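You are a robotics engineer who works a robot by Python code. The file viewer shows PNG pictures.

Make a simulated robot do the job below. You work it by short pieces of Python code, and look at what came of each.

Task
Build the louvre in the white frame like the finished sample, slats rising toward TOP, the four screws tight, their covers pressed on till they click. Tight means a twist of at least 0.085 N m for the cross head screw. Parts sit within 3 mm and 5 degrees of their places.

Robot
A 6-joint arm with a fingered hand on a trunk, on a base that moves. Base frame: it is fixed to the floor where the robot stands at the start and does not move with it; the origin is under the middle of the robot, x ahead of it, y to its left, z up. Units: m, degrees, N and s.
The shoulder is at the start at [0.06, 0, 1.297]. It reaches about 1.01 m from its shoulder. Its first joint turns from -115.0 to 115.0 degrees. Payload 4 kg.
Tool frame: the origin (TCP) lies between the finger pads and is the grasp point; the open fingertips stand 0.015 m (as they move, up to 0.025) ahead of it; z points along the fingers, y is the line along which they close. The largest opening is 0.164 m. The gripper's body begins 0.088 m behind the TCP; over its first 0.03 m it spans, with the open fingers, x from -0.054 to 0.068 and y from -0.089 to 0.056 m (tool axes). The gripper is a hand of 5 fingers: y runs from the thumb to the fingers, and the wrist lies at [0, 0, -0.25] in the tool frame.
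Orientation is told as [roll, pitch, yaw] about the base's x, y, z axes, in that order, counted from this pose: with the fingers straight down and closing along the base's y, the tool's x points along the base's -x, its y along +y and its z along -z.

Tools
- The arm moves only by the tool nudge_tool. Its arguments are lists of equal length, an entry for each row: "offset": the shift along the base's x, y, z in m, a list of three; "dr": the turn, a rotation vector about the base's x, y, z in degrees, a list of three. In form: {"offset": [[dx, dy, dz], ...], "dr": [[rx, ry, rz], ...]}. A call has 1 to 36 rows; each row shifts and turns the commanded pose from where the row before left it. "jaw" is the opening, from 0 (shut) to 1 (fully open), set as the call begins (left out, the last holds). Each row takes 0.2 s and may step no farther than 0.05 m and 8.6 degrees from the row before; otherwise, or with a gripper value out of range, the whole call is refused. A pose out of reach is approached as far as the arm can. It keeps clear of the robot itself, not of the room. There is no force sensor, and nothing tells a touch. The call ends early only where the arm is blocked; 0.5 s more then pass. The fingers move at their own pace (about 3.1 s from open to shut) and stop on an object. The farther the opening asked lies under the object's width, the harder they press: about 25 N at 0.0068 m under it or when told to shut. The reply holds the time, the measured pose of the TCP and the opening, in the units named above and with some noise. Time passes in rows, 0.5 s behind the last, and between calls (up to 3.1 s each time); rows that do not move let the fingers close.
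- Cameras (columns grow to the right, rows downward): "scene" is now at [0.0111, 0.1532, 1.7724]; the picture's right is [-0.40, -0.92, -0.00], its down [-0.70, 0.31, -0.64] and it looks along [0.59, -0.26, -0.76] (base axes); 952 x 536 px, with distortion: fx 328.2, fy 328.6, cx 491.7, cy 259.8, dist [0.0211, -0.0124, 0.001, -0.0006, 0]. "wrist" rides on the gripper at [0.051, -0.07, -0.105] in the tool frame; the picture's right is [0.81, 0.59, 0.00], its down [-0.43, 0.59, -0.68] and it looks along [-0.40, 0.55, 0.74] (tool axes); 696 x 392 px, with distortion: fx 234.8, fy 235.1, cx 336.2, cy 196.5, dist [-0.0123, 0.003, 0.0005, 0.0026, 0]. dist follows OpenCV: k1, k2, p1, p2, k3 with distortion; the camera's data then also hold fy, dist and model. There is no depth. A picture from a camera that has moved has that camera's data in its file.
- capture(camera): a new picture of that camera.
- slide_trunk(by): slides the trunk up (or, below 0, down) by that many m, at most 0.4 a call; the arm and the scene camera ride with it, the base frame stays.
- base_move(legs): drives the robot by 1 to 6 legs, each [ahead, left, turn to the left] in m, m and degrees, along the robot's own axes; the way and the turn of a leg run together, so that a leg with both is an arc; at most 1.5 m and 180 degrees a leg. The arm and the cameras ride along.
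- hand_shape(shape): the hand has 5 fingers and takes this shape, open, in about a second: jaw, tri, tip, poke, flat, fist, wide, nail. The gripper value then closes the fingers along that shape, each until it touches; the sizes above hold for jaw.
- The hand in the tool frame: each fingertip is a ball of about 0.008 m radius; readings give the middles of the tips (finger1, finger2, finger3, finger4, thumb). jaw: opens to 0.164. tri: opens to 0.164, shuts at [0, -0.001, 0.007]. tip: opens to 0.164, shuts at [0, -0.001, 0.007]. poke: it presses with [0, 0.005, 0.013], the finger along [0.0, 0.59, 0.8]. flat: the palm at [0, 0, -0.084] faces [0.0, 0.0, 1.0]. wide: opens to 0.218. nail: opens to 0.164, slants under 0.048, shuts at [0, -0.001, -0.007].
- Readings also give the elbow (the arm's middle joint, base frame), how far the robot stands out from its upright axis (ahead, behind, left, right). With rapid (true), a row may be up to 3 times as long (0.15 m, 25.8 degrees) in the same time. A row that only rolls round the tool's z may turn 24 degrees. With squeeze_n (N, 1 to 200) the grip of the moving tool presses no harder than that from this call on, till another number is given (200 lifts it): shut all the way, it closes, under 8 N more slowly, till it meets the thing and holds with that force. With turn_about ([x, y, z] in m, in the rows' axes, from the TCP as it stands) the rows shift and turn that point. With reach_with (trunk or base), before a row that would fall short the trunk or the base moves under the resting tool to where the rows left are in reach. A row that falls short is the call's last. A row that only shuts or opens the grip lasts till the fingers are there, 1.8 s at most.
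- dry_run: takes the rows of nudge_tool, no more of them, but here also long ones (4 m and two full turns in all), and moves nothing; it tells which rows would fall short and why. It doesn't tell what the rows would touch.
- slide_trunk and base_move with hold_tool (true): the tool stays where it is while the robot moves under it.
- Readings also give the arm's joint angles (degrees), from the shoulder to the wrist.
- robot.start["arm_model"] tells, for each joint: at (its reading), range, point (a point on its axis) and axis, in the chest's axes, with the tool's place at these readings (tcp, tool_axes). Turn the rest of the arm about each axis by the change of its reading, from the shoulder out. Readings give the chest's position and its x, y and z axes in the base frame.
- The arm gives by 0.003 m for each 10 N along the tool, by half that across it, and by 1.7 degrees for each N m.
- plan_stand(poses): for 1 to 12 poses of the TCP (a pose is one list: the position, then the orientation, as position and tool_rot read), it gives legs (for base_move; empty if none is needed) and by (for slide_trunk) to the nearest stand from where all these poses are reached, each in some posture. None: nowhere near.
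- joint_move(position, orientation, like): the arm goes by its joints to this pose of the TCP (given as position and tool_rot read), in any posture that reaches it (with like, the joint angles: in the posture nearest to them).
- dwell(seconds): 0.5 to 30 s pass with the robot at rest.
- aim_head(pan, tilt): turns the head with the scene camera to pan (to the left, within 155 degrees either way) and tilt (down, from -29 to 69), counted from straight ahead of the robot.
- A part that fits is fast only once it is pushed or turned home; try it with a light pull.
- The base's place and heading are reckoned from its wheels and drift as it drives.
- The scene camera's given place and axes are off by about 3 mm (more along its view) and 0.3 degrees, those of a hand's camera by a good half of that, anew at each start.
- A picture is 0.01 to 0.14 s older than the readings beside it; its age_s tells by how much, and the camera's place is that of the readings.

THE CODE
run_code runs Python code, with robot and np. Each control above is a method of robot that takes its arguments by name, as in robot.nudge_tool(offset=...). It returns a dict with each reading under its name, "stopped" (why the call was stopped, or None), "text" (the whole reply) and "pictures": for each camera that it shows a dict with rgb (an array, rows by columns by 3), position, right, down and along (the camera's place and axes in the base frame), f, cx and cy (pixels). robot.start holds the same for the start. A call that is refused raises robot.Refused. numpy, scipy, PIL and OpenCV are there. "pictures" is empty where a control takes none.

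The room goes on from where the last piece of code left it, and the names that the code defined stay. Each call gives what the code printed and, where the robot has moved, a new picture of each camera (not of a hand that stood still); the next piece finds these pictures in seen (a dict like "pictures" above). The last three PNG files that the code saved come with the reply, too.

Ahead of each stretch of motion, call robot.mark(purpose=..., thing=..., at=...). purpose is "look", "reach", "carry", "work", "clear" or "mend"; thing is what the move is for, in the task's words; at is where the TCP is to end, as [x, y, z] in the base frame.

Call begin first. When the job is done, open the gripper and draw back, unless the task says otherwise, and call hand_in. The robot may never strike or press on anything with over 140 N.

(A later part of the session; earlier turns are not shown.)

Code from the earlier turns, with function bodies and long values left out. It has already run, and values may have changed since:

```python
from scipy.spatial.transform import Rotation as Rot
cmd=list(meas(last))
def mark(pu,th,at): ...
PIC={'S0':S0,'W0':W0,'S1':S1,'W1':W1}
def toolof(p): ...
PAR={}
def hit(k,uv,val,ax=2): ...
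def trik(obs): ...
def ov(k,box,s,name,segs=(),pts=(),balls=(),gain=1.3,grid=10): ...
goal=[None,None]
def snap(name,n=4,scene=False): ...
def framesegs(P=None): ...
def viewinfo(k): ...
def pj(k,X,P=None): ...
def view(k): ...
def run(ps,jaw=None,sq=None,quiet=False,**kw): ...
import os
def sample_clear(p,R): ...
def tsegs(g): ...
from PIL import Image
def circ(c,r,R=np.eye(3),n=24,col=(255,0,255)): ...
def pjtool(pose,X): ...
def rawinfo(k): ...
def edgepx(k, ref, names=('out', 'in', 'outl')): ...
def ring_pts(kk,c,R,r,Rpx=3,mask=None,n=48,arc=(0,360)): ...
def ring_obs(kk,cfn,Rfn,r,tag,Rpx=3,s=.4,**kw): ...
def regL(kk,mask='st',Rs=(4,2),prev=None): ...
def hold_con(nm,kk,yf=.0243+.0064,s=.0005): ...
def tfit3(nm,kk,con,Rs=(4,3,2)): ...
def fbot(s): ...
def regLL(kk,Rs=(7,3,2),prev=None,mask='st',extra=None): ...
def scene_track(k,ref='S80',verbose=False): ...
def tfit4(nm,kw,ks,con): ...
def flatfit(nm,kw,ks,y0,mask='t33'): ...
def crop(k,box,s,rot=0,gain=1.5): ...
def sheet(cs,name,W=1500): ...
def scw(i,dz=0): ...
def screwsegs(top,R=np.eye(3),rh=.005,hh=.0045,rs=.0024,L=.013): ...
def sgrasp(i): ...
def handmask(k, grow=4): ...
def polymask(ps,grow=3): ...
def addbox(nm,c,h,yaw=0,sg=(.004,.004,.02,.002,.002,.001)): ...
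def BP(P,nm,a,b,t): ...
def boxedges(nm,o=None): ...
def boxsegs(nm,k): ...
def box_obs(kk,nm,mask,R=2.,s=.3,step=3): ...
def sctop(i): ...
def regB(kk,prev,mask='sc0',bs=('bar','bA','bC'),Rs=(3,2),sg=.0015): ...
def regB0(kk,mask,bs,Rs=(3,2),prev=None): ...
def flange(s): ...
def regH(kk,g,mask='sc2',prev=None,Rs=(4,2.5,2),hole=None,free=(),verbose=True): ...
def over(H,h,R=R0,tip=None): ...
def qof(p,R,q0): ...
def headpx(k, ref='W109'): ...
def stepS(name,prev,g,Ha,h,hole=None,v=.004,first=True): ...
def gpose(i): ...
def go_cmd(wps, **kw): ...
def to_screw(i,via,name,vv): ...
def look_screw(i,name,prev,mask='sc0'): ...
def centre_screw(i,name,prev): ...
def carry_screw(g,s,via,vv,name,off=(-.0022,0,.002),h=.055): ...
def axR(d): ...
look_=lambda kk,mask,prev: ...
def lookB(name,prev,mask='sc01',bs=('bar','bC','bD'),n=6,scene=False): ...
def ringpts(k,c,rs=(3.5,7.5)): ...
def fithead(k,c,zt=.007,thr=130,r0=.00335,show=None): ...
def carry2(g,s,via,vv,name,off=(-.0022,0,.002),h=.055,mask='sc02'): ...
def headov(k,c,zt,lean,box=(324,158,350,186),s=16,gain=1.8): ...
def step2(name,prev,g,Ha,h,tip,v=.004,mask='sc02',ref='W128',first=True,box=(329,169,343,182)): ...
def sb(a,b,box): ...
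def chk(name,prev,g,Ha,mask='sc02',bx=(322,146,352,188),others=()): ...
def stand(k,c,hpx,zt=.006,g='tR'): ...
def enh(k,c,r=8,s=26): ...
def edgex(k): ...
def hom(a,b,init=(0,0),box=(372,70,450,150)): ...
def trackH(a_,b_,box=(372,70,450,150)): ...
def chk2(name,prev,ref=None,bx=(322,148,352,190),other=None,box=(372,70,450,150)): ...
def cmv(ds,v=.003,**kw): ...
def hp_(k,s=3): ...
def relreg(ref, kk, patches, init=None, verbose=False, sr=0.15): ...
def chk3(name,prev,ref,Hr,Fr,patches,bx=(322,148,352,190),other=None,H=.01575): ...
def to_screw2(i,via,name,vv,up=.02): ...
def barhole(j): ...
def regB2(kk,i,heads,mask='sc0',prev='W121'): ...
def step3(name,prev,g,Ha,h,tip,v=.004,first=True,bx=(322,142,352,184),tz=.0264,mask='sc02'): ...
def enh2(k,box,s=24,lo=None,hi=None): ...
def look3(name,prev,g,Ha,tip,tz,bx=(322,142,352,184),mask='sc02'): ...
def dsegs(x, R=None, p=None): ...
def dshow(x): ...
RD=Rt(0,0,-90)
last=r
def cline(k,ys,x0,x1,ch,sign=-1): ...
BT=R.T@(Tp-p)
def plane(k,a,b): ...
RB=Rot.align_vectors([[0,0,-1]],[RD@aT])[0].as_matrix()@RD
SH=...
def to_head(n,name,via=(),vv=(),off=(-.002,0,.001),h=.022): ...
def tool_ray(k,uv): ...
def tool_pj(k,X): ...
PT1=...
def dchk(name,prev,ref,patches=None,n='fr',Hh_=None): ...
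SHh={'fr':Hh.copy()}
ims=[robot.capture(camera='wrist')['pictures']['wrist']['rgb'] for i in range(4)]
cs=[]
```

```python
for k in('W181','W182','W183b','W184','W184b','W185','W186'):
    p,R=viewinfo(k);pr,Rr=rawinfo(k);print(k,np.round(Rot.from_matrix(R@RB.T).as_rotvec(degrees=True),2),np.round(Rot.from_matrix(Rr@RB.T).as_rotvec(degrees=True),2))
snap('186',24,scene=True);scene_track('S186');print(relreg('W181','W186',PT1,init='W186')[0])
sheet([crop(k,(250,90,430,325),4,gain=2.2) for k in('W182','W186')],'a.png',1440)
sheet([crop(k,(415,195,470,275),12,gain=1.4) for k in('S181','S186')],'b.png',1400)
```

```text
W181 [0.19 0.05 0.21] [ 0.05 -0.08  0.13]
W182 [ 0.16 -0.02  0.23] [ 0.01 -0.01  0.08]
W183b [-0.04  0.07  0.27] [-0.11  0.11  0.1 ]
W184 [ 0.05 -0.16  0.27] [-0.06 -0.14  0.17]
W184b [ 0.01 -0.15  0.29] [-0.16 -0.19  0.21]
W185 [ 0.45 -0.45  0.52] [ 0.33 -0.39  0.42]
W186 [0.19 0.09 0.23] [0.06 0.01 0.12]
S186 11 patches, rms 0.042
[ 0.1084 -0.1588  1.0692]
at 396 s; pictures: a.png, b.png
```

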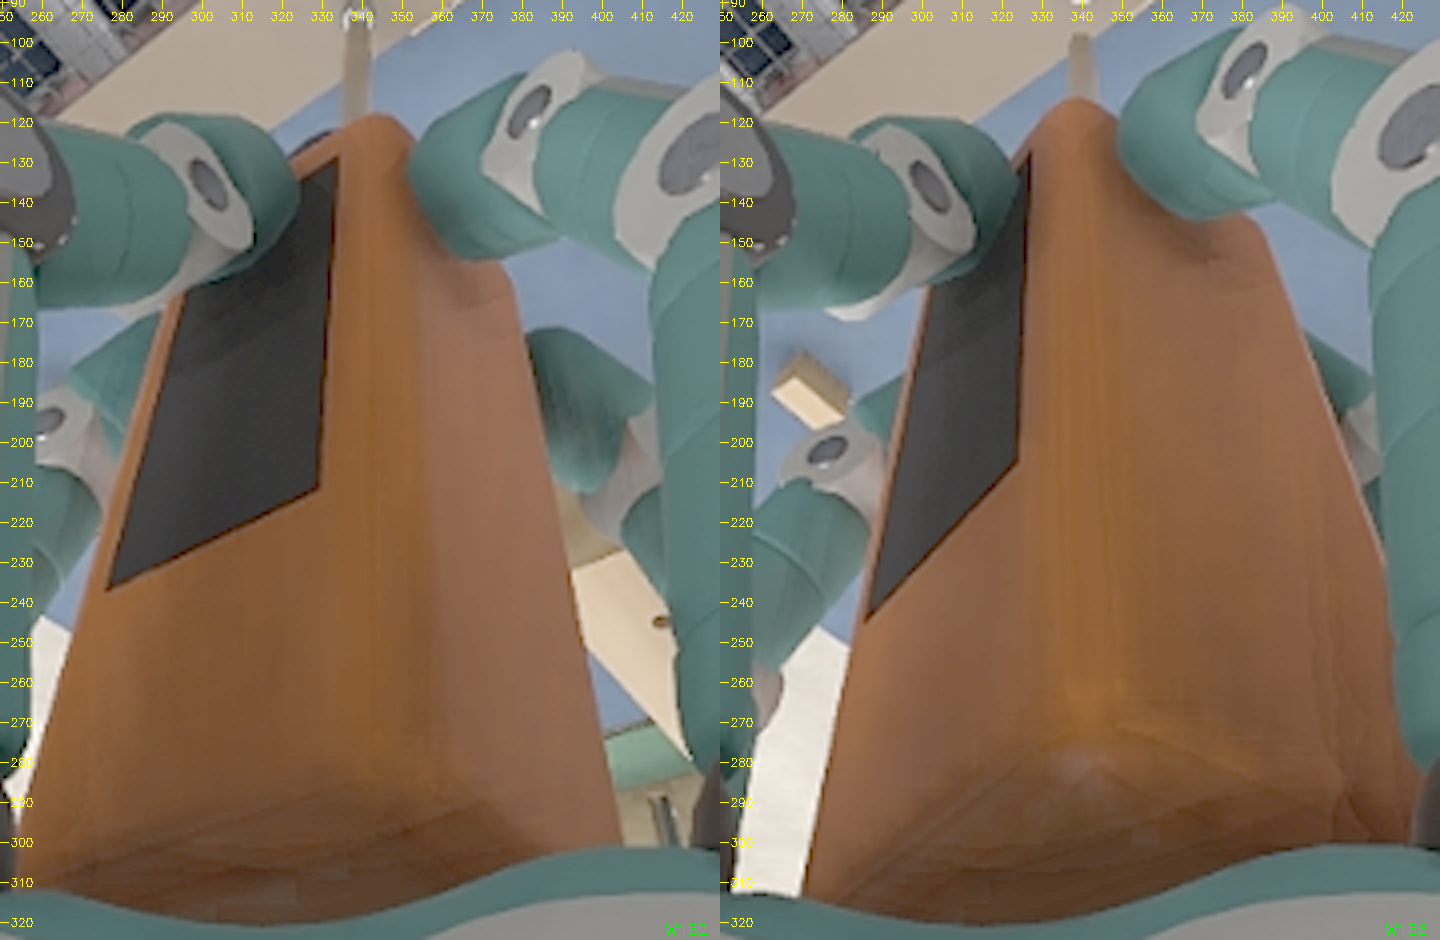

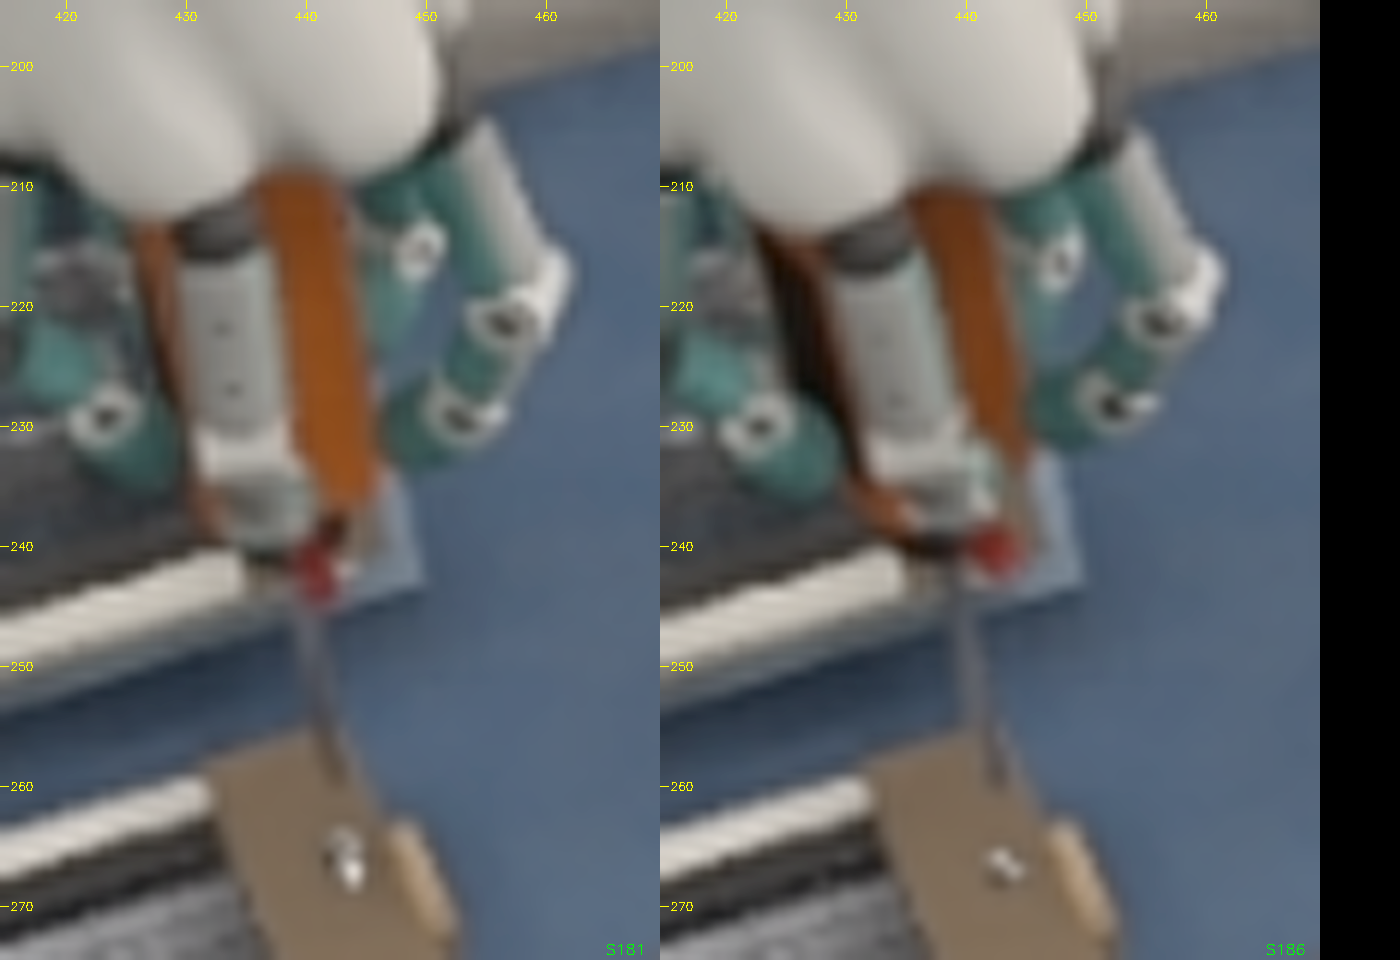

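```python
cs=[]
for k,pts in(('W182',[(329,211),(276,237),(334,128)]),('W186',[(324,204),(286,245),(327,127)]),('W185',[(325,206),(289,245),(328,128)])):
    for x,y in pts: cs.append(enh2(k,(x-6,y-6,x+6,y+6),13))
    cs.append(enh2(k,(332,92,346,116),10))
sheet(cs,'a.png',1230)
sheet([enh2(k,(432,236,452,272),22) for k in('S181','S186')],'b.png',900)
PIC['_x']=dict(PIC['W186'])
print([sb('W185','W186',bx) for bx in [(316,197,336,217),(280,235,296,252)]])
```

```text
[array([-3.27, -2.49], dtype=float32), array([-2.16, -1.56], dtype=float32)]
at 396 s; pictures: a.png, b.png
```

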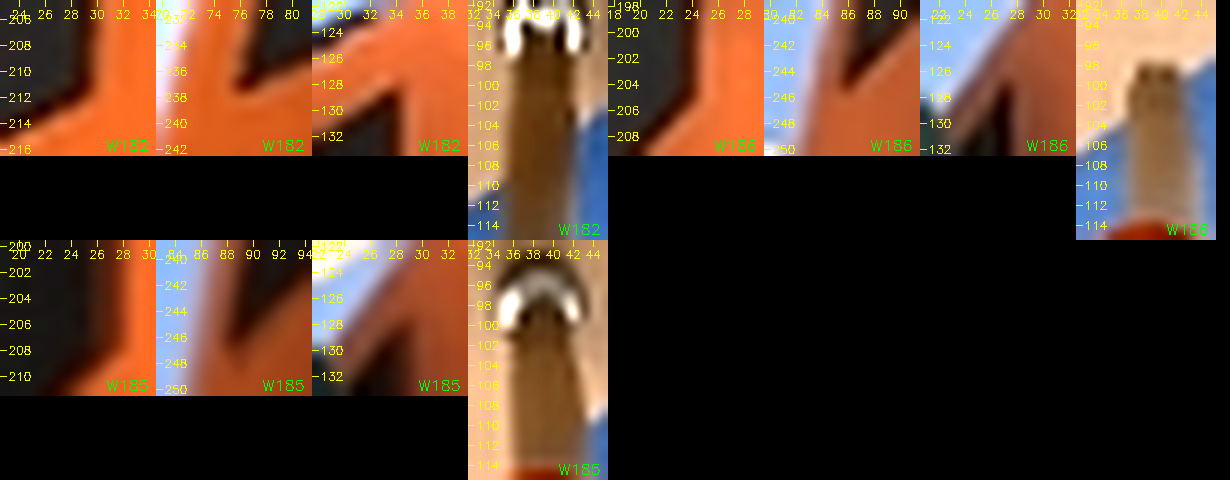

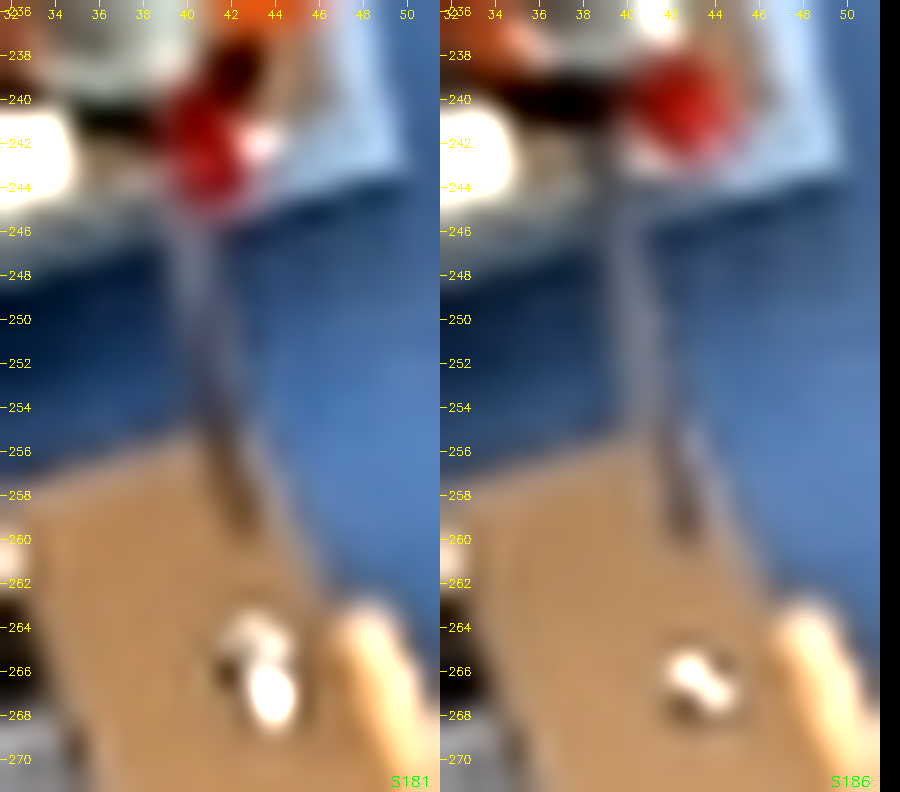

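```python
from scipy.optimize import least_squares
def dpose(x): return Rot.from_rotvec(np.radians([x[3],x[4],0])).as_matrix()@Rot.from_rotvec(np.radians([0,0,x[5]])).as_matrix(),np.array(x[:3])*1e-3
def dpts(g):
    a,zt,zb,h,L,xo=g*1e-3;return np.array([[xo+a,-h,zt],[xo-a,-h,zt],[xo+a,-h,zb],[0,0,L]])
DO={'W182':dict(c=[(329.6,211.4),(275.6,237.8),(334.5,128.0),(339.1,94.7)],sh=(338.7,113)),
    'W186':dict(c=[(324.6,204.6),(285.3,245.9),(327.7,126.3),(339.4,97.7)],sh=(340.2,112),S=('S186',(442.8,260.4),(439.2,245)))}
def dres(k,x,g,o):
    R,t=dpose(x);X=dpts(g)@R.T+t;r=list(((tool_pj(k,X)-np.array(o['c']))/.4).ravel()) if len(o['c'])==4 else []
    ax=np.array([[0,0,z] for z in np.linspace(.06,.14,30)])@R.T+t;q=tool_pj(k,ax)
    if 'sh' in o: r.append((np.interp(o['sh'][1],q[::-1,1],q[::-1,0])-o['sh'][0])/.3)
    if 'S' in o:
        p,Rw=viewinfo(k);s,tp,up=o['S'];r+=list((pj(s,p+Rw@X[3])[0]-tp)/.35)
        ax=np.array([[0,0,z] for z in np.linspace(.04,.14,30)])@R.T+t;q=pj(s,ax@Rw.T+p);r.append((np.interp(up[1],q[:,1],q[:,0])-up[0])/.3)
    return r
def res(v):
    g=v[:6];r=dres('W182',v[6:12],g,DO['W182'])+dres('W186',v[12:18],g,DO['W186'])
    r+=[(v[6]-.3)/.7,(v[7]+.3)/.7,v[8]/.01,v[11]/3,(g[3]-20.3)/.7,(g[4]-140.8)/1.,g[5]/.3,(v[12]-6)/2,(v[13]+1.3)/1.5]
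    return np.array(r)
s=least_squares(res,[14,-44,21,20,140.8,0, 0,0,0,0,0,0, 6,-1,0,0,0,-17]);sd=np.sqrt(np.diag(np.linalg.inv(s.jac.T@s.jac)))
print(np.round(s.x,1));print(np.round(sd,1));print(np.round(s.fun,1))
DG=s.x[:6].copy()
for x in(s.x[6:12],s.x[12:18]):
    R,t=dpose(x);print('tip',np.round((R@dpts(DG)[3]+t)*1e3,1),'axis deg',np.round(np.degrees(R[:2,2]),2))
DX=s.x[12:18].copy()
```

```text
[ 13.6 -47.7  16.1  21.  140.4  -0.1   0.1  -0.7  -0.   -0.8   0.8   0.2   6.2  -1.6  -2.5  -1.9  -2.2 -17.5]
[0.3 0.9 1.2 0.4 0.8 0.3 0.5 0.5 0.  0.3 0.2 0.5 0.5 0.5 0.5 0.2 0.2 0.5]
[-0.  -0.1  0.2  0.   0.   0.3  0.4 -0.1 -0.3 -0.3  0.   0.1  0.1  0.6 -0.3 -0.1  0.2  0.  -0.5  0.8  0.4 -0.3 -0.6 -0.   0.1  1.  -0.4 -0.3  0.1 -0.2]
tip [  1.9   1.2 140.3] axis deg [0.76 0.78]
tip [  0.8   3.  137.6] axis deg [-2.22  1.87]
at 396 s; pictures: none, as the robot has not moved
```

```python
def setdrv(x):
    global BT,RB,AX
    R,t=dpose(x);BT=R@dpts(DG)[3]+t;AX=R[:,2];a=RD@AX;ax=np.cross(a,[0,0,-1.]);RB=Rot.from_rotvec(ax/np.linalg.norm(ax)*np.arcsin(np.linalg.norm(ax))).as_matrix()@RD
    print('BT',np.round(BT*1e3,1),'bit dir',np.round(RB@AX,4))
RB0=RB.copy();setdrv(DX)
def to_head(n,name,via=(),vv=(),off=(-.002,.0007,.001),h=.015,prev='W186'):
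    t=SH[n]+[0,0,h]-RB@BT+off;mark('carry','driver',t);go_cmd(list(via)+[(t,RB)],v=list(vv)+[.03],w=3.,blend=.7,hold=1)
    kk='W'+name;snap(name,20,scene=True);view(kk);PAR['v'+kk][:]=PAR['v'+prev]
    print(last['clock'],last['gripper_width'],'body shift',[sb(prev,kk,bx) for bx in [(316,197,336,217),(278,235,296,252),(332,108,348,122)]])
    ov(kk,(0,0,696,392),2.2,'w.png',segs=tsegs('tR')+tsegs('tL')+framesegs()[:4]+framesegs()[8:12],grid=50,gain=1.3)
    c=pj('S186',SH[n])[0];x,y=int(c[0]),int(c[1])
    sheet([enh2(kk,(326,80,352,114),22),crop('S'+name,(x-20,y-28,x+20,y+12),18,gain=1.3)],'t.png',1400)
t=SH['fl']+[0,0,.015]-RB@BT+[-.002,.0007,.001];print(t,sample_clear(t,RB),sample_clear(t*[1,0,1]+[0,0,.01],RB))
via=[(t+[0,-.03,.012],RB)]
to_head('fl','187',via=via,vv=[.045])
```

```text
BT [  0.8   3.  137.6] bit dir [ 0. -0. -1.]
[0.1022 0.1583 1.064 ] [156. 175. 199. 222. 257.] [161. 180. 203. 226. 261.]
398.3 0.0434 body shift [array([-1.5 , -0.54], dtype=float32), array([  5.87, -13.78], dtype=float32), array([ 1.59, -1.6 ], dtype=float32)]
at 398 s; pictures: scene, wrist, w.png, t.png
```

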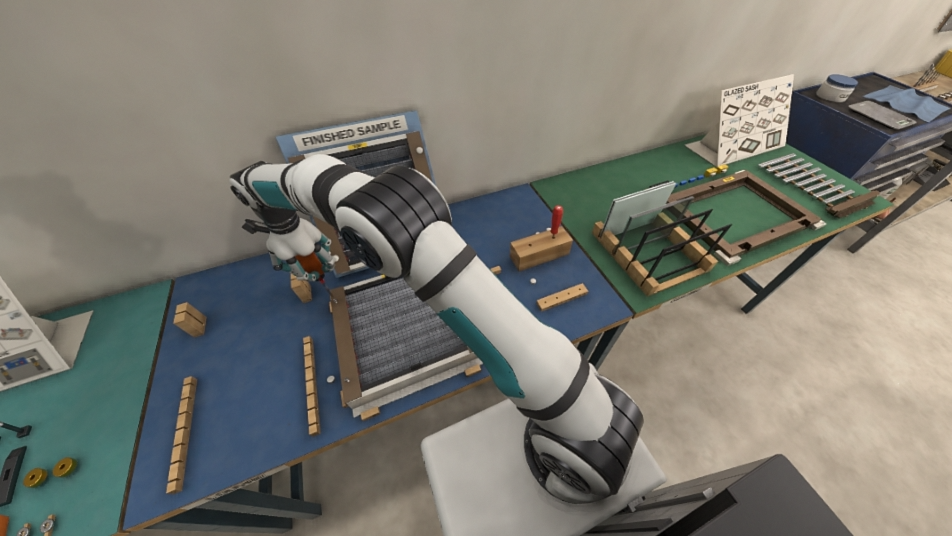

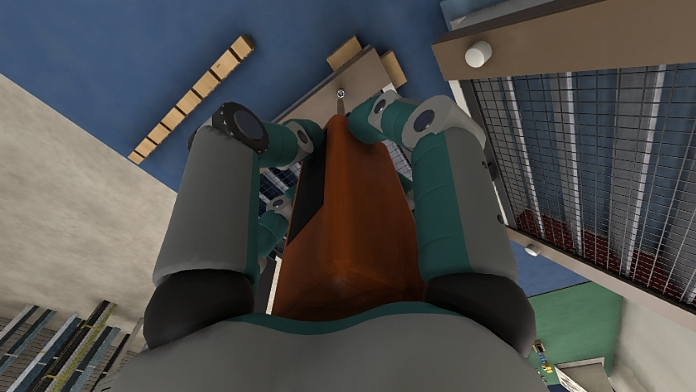

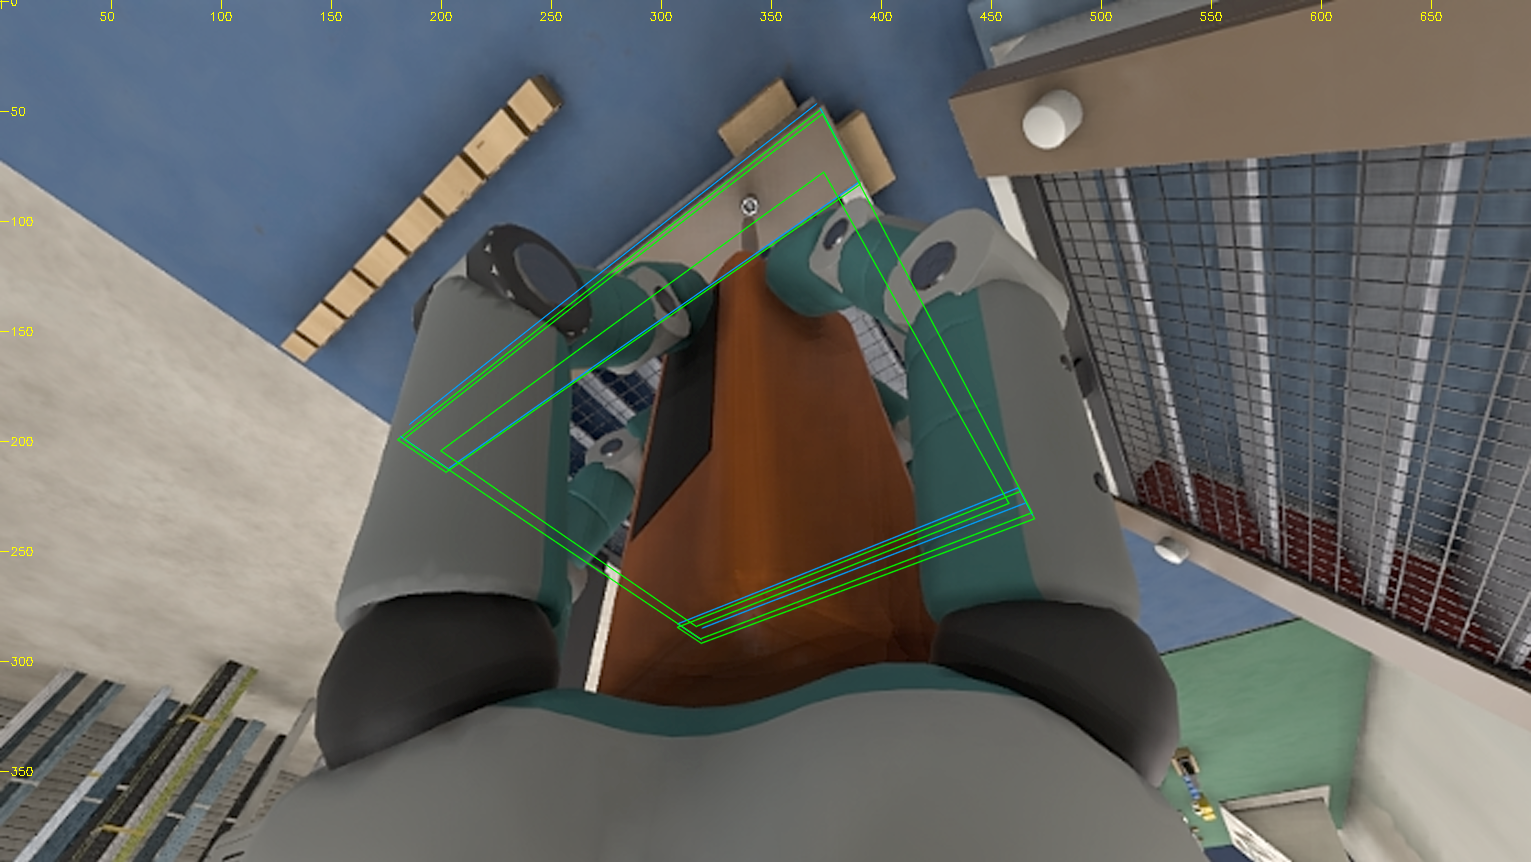

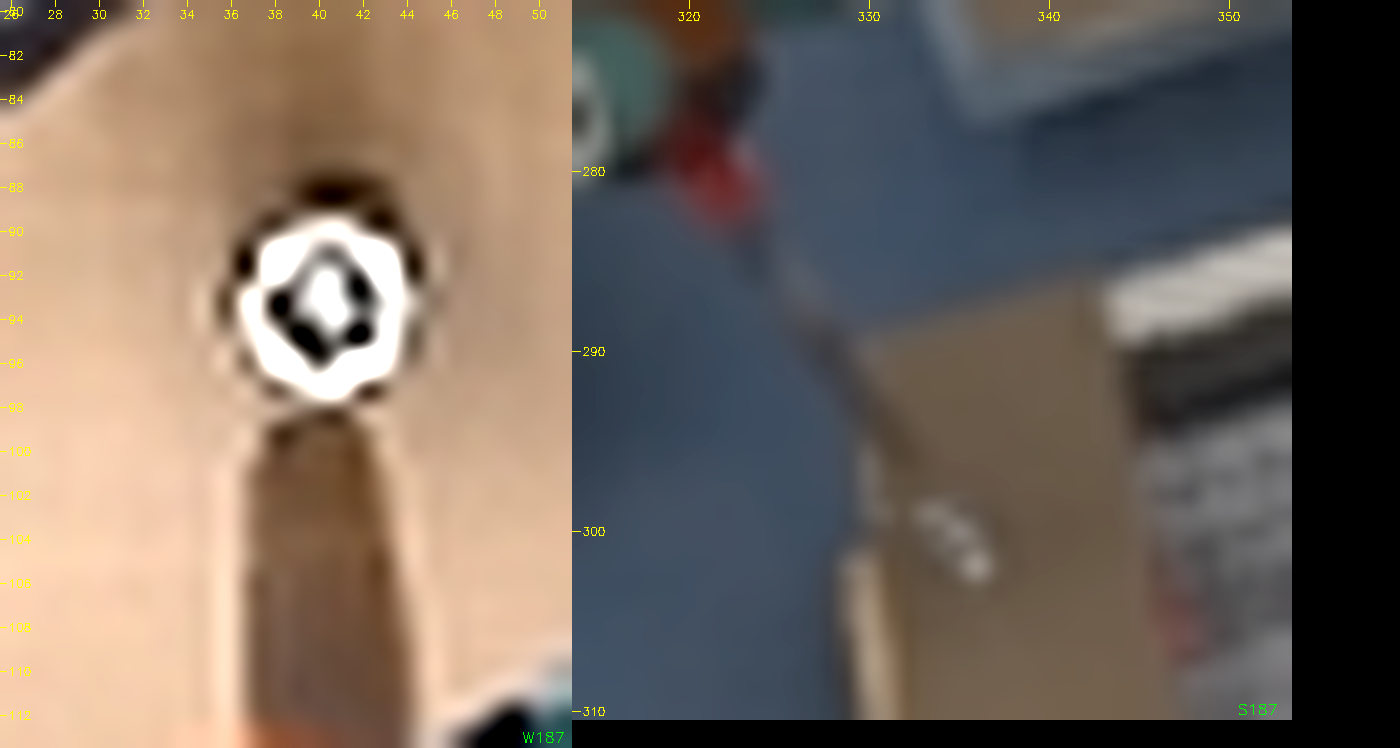

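```python
sheet([enh2('W187',(x-6,y-6,x+6,y+6),16) for x,y in [(323,204),(286,245),(327,127)]]+[crop('W187',(255,95,425,260),4,gain=2.2)],'a.png',1300)
scene_track('S187')
def offs(kk,hp,ap,n,sc=None):
    p,R=viewinfo(kk);H=hit(kk,hp,SH[n][2]);zt=(p+R@BT)[2];Tp=hit(kk,ap,zt)
    print('hand',p,'head',H,'tip',Tp,'model tip',p+R@BT,'move mm',np.round((H-Tp)*1e3,2),'bit dir',np.round(np.degrees((R@AX)[:2]),2))
    if sc: print('scene px head',pj(sc,H),'tip',pj(sc,Tp))
    return H,H-Tp
print(rawinfo('W187')[0],cmd[0])
offs('W187',(340.3,93.4),(339.9,98.2),'fl','S187')
v0=PAR['vW187'].copy()
try:
    p,R=regH('W187','tL',mask='dr');offs('W187',(340.3,93.4),(339.9,98.2),'fl','S187')
except Exception as e: print(e)
print(trik([('W187',(340.3,93.4)),('S187',(334.7,300.2))]),trik([('W187',(339.9,98.2)),('S187',(332.6,296.7))]))
```

```text
S187 10 patches, rms 0.041
[0.101  0.1589 1.0637] [0.1022 0.1583 1.064 ]
hand [0.1043 0.1594 1.0627] head [0.1109 0.1603 0.9105] tip [0.1101 0.1604 0.9252] model tip [0.1099 0.161  0.9252] move mm [  0.77  -0.08 -14.68] bit dir [-0.19  0.06]
scene px head [[333.9096 299.2627]] tip [[331.978  296.5736]]
vW187 [ 1.9 -1.5  0.5 -0.2 -0.9 -3.5] +- [0.7 0.8 1.1 2.3 2.3 2.4]

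[('ttLin', 8), ('ttLout', 14), ('ttLn', 11)]
hand [0.103  0.1585 1.0624] head [0.1095 0.1595 0.9105] tip [0.1087 0.1595 0.9248] model tip [0.1085 0.1601 0.9248] move mm [  0.82   0.01 -14.3 ] bit dir [-0.25  0.04]
scene px head [[334.2743 299.5456]] tip [[332.4322 296.9361]]
(array([0.109 , 0.1591, 0.908 ]), [0.3, 0.3]) (array([0.1089, 0.1592, 0.9251]), [0.4, 0.4])
at 398 s; pictures: a.png
```

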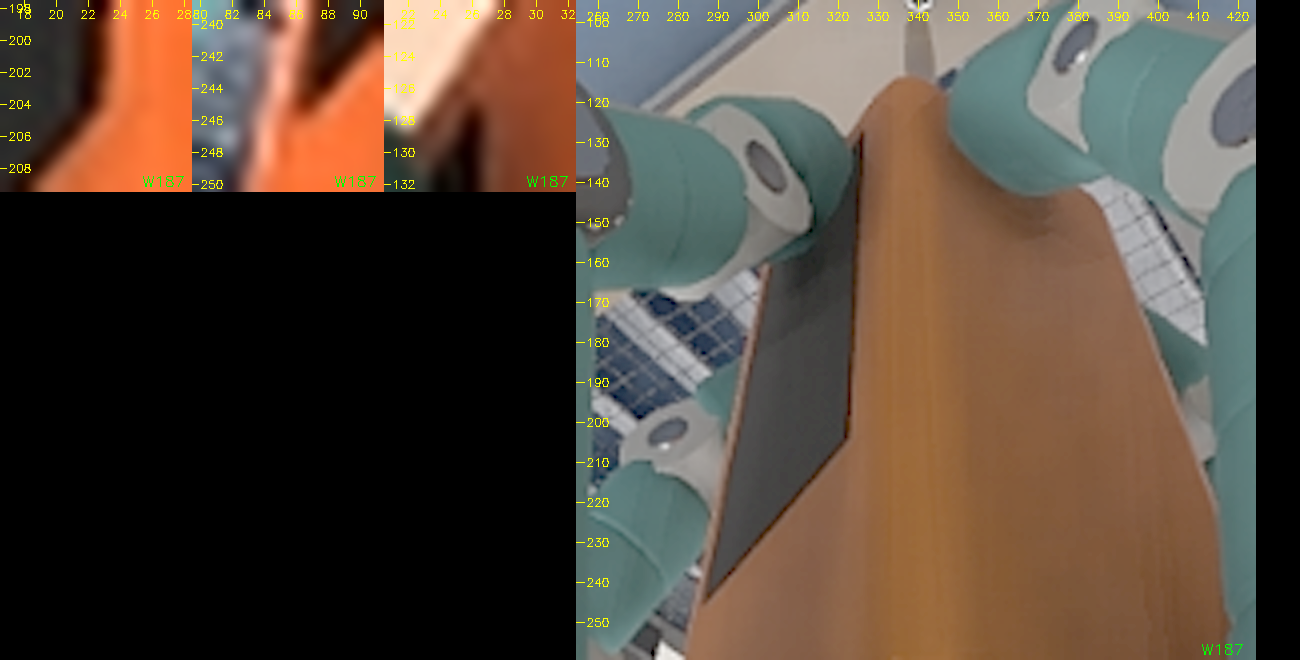

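```python
SHh['fl']=hit('W187',(340.3,93.4),.9105)
PT2=[(355,48,12,.87),(245,44,14,.87),(200,85,14,.87),(150,140,14,.87),(392,62,12,.87),(478,54,18,.96),(445,50,14,.918),(520,120,20,.95),(372,50,8,.899)]
mark('reach','far left screw',cmd[0]+[.0004,-.0001,-.013])
cmv([(.4,-.1,-13)],v=.007,hold=1)
def near(name,prev,ref,patches,n,nf=12):
    kk='W'+name;snap(name,nf);p,R,m,rms=relreg(ref,kk,patches,init=prev)
    print(kk,'t',last['clock'],'w',last['gripper_width'],'cmd',cmd[0],'reg',np.round(p,4),'d',np.round((p-viewinfo(prev)[0])*1e3,2),'reg-cmd',np.round((p-cmd[0])*1e3,1),'rot',np.round(Rot.from_matrix(R@viewinfo(ref)[1].T).as_rotvec(degrees=True),2),'n',m,rms)
    H0=SHh[n];Hb_=np.r_[H0[:2],.899];c=pj(kk,H0)[0];bx=(328,int(c[1])-13,352,int(c[1])+11);print('head px',c,'model tip',p+R@BT,'head',H0)
    ov(kk,bx,20,'a.png',segs=circ(H0-[0,0,.002],.00475,col=(0,255,0))+circ(Hb_+[0,0,.0015],.00475,col=(255,255,0)),pts=[H0],grid=5,gain=1.5);a=np.array(Image.open('a.png'));os.remove('a.png')
    sheet([a,crop(kk,bx,20,gain=1.5),enh2(kk,bx,20)],'t.png',1440);return p,R
near('188','W187','W187',PT2,'fl')
```

```text
W188 t 399.0 w 0.0434 cmd [0.1026 0.1582 1.051 ] reg [0.1039 0.1572 1.0496] d [  0.9   -1.37 -12.77] reg-cmd [ 1.3 -1.  -1.4] rot [0.06 0.01 0.02] n 9 0.09
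head px [339.1412  96.7553] model tip [0.1094 0.1589 0.912 ] head [0.1095 0.1595 0.9105]
at 399 s; pictures: scene, wrist, t.png
```

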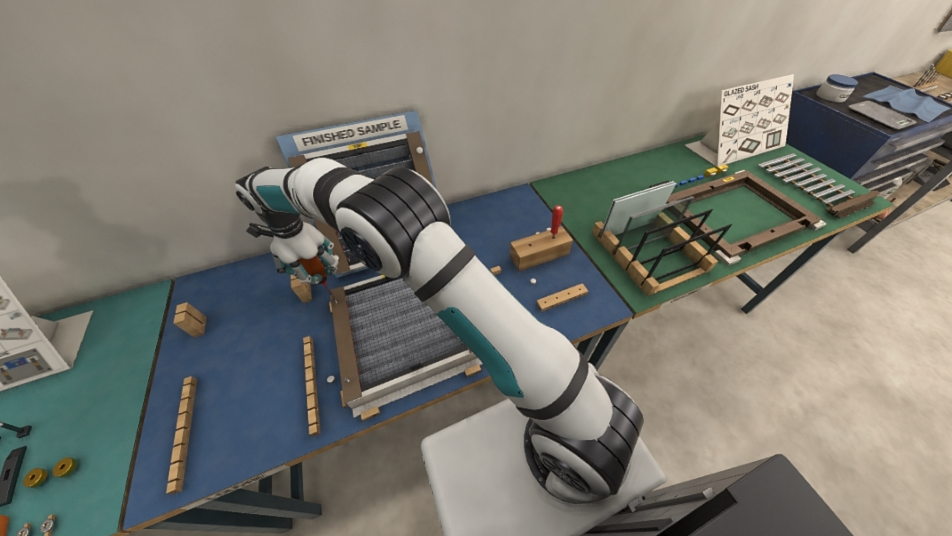

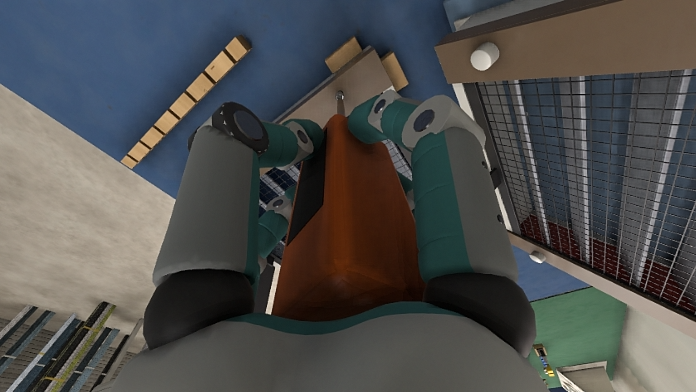

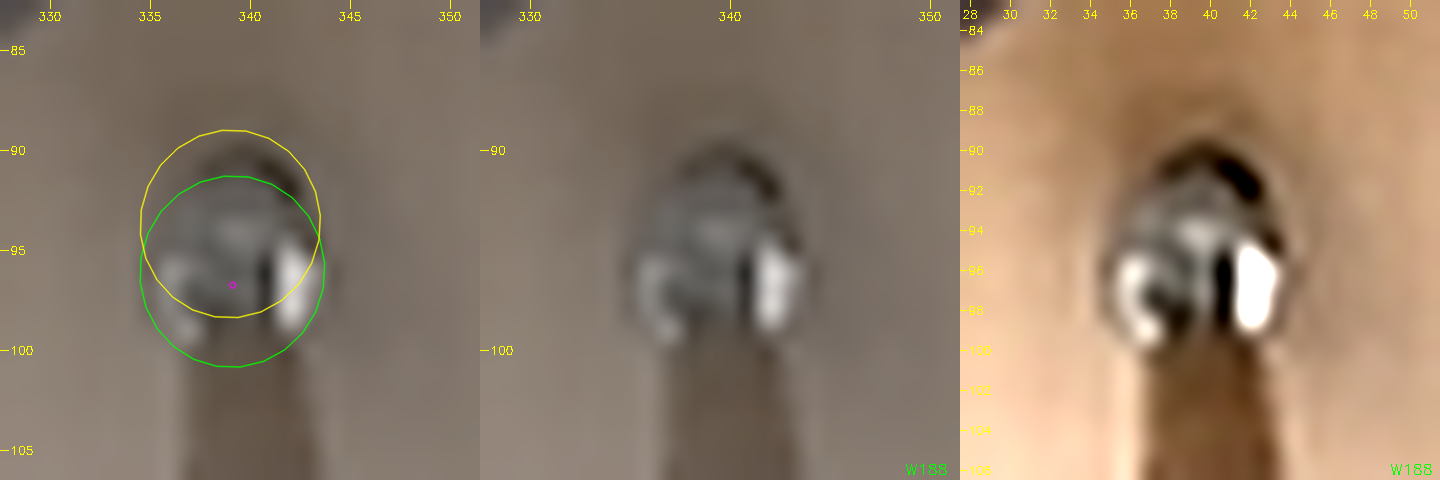

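```python
def yawd(n=3):
    o=[]
    for i in range(n):
        w=robot.capture(camera='wrist')['pictures']['wrist'];p,R=toolof(w);o.append(np.r_[(p-cmd[0])*1e3,Rot.from_matrix(R@cmd[1].T).as_rotvec(degrees=True)])
    return np.array(o),w
def drive(name,thing,corr,gap,ref,patches,prev,lift=32,pre=4.5,travel=8.2):
    o0,_=yawd(10);y0=o0.mean(0);print('free',np.round(y0,2))
    tot=gap+2.5+travel+pre;mark('work',thing,cmd[0]+[0,0,-tot*1e-3])
    c=cmd[0].copy();ps=[];zs=[min(1.,gap/2),gap+2.,gap+5.5]
    zs+=list(np.linspace(zs[-1],tot,8)[1:])+[tot]*6
    for z in zs: ps.append((c+np.r_[corr,-z]*1e-3,cmd[1].copy()))
    goal[0]=goal[0]+(ps[-1][0]-c);run(ps,quiet=True);print('t',last['clock'],'w',last['gripper_width'])
    ok=False
    for it in range(3):
        o,w=yawd(4);print(np.round(o-y0,2).tolist())
        PIC['W'+name+'s']=dict(w,reading=last,cmd=(cmd[0].copy(),cmd[1].copy()))
        if (o[:,5].mean()-y0[5])>.19: ok=True;break
    if ok:
        mark('clear',thing,cmd[0]+[0,0,lift*1e-3]);cmv([(0,0,lift)],v=.04);print('lifted',last['clock'],last['gripper_width'],last['fingertips'])
    else: print('NO STALL SEEN')
    k='W'+name+'s';p,R,m,rms=relreg(ref,k,patches,init=prev)
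    print('stall pose',p,'dz',(p-viewinfo(prev)[0])[2]*1e3,'rot',np.round(Rot.from_matrix(R@viewinfo(prev)[1].T).as_rotvec(degrees=True),2),m,rms)
    return ok
ok=drive('189','far left screw',(.1,1.2),1.5,'W187',PT2,'W188')
if ok: near('189','W188','W187',PT2,'fl',16)
```

```text
free [-1.19 -0.74 -0.44 -0.13  0.2   0.49]
t 402.3 w 0.0433
[[-0.02, 1.68, 5.5, 0.35, -0.48, -0.09], [1.05, 0.17, 5.67, 0.21, -0.47, -0.03], [0.95, 0.15, 5.18, 0.21, -0.47, -0.04], [-0.12, 0.19, 4.59, 0.13, -0.43, -0.01]]
[[-0.08, 0.08, 4.39, 0.13, -0.43, 0.11], [-0.09, 0.6, 5.56, 0.29, -0.37, 0.31], [-0.67, -0.45, 5.14, 0.18, -0.43, 0.07], [-0.46, 0.22, 3.1, 0.19, -0.45, 0.36]]
lifted 405.5 0.0426 [[0.0287, -0.0146, 0.0073], [0.0168, 0.0226, 0.0041], [-0.0095, 0.0259, 0.0044], [-0.0201, 0.0021, 0.0029], [-0.0006, -0.0267, 0.0054]]
stall pose [0.1039 0.1579 1.0367] dz -12.918086065925705 rot [ 0.26 -0.39  0.52] 9 0.23
W189 t 405.5 w 0.0426 cmd [0.1027 0.1594 1.0663] reg [0.1035 0.1582 1.0656] d [-0.35  0.98 16.  ] reg-cmd [ 0.9 -1.2 -0.7] rot [ 0.14 -0.14  0.02] n 9 0.28
head px [339.5337  93.0049] model tip [0.1094 0.1601 0.9281] head [0.1095 0.1595 0.9105]
at 406 s; pictures: scene, wrist, t.png
```

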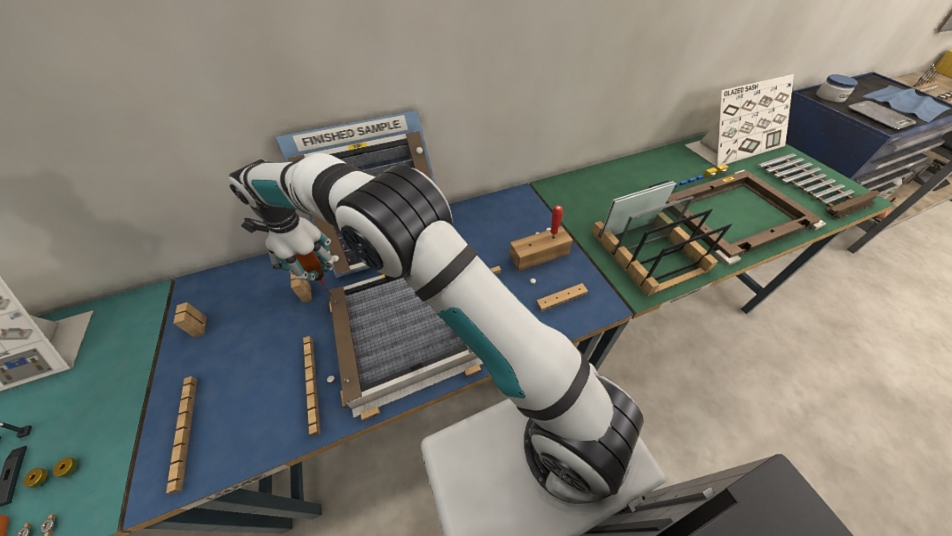

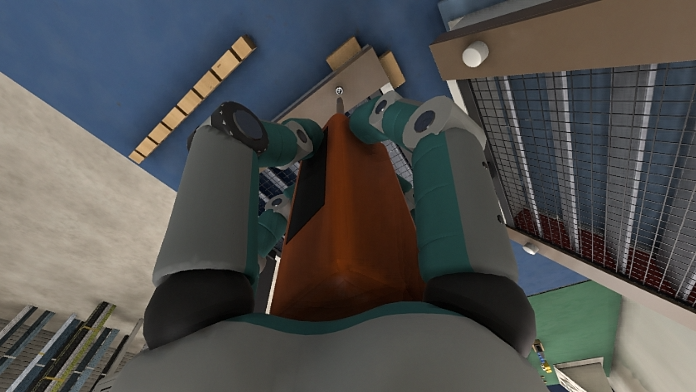

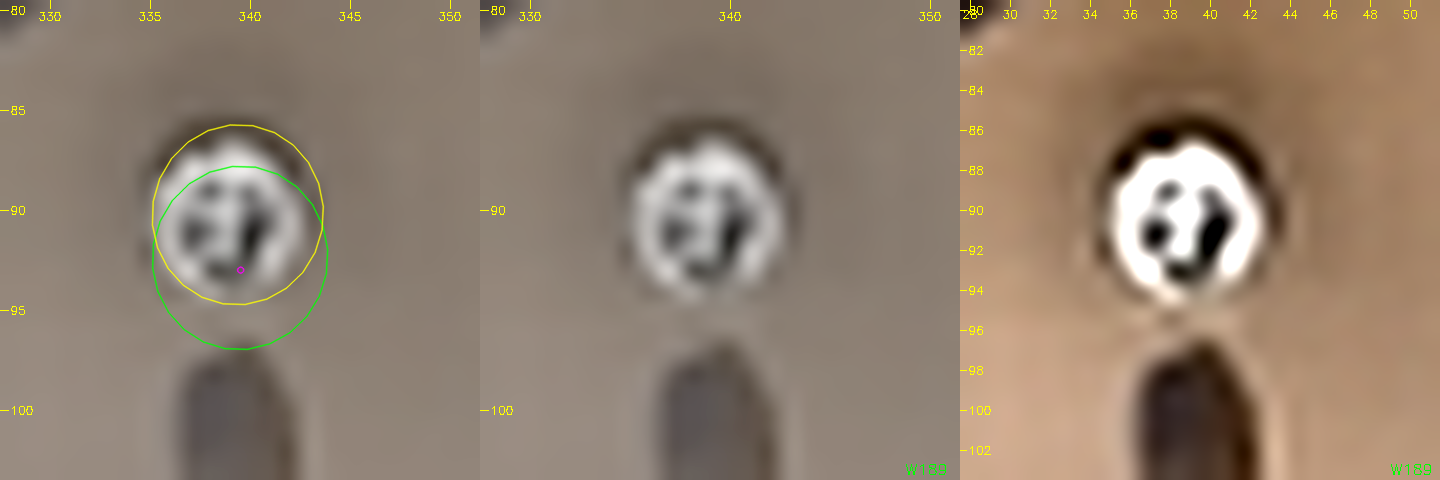

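```python
snap('189',20,scene=True);scene_track('S189');relreg('W187','W189',PT2,init='W189')
c=pj('S189',SH['fl'])[0];x,y=int(c[0]),int(c[1])
sheet([enh2('W189',(x-7,y-7,x+7,y+7),16) for x,y in [(325,204),(286,244),(327,127)]]+[enh2('W189',(332,92,346,116),12),enh2('S189',(x-18,y-26,x+8,y+8),14)],'a.png',1300)
print(c)
```

```text
S189 10 patches, rms 0.037
[334.3477 299.2417]
at 406 s; pictures: a.png
```

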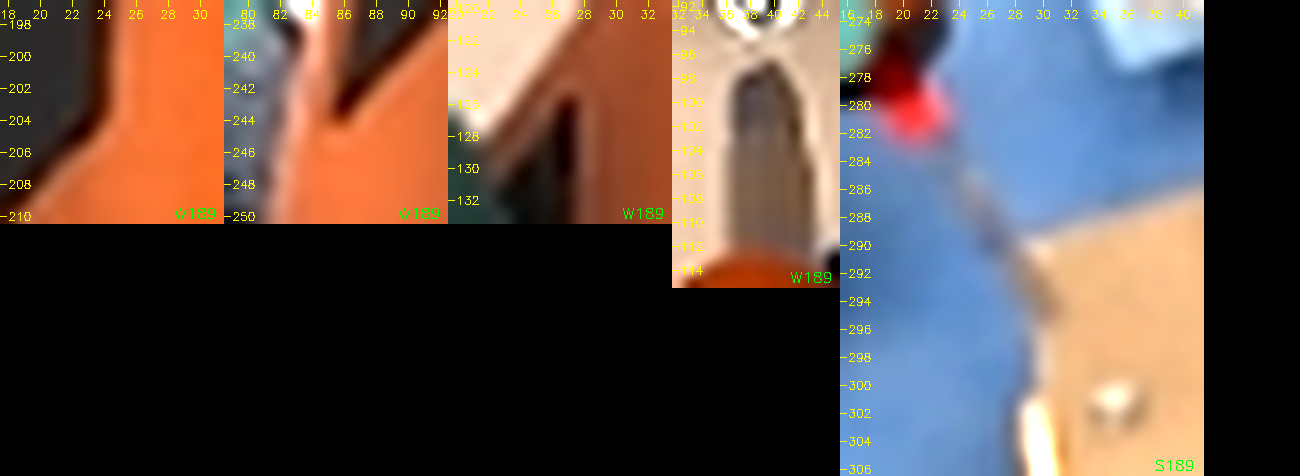

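```python
def refit(k,o):
    global DX
    def res(x): return np.r_[dres(k,x,DG,o),(x-DX)/np.array([1.5,1.5,1.5,1.5,1.5,5])]
    s=least_squares(res,DX);DX=s.x.copy();print(np.round(DX,1),np.round(s.fun,1));setdrv(DX)
refit('W189',dict(c=[(324.4,204.3),(285.3,244.9),(327.6,124.8),(339.0,97.0)],sh=(339.6,112),S=('S189',(330.9,295.3),(325.3,286))))
t=SH['nl']+[0,0,.015]-RB@BT+[-.0012,.0008,.001]
to_head('nl','190',via=[(t+[.03,0,.004],RB)],vv=[.045],off=(-.0012,.0008,.001),prev='W189')
```

```text
[  6.4  -2.   -2.4  -1.7  -2.2 -17.3] [ 0.2 -0.9 -0.6  0.9  0.4  1.1  0.1 -0.6  1.2  1.1  2.5 -2.1  0.1 -0.3  0.1  0.1  0.   0. ]
BT [  1.    2.  137.8] bit dir [ 0.  0. -1.]
407.4 0.0428 body shift [array([-2.64, -2.55], dtype=float32), array([ 1.6 , -1.58], dtype=float32), array([-0.12,  0.21], dtype=float32)]
at 407 s; pictures: scene, wrist, w.png, t.png
```

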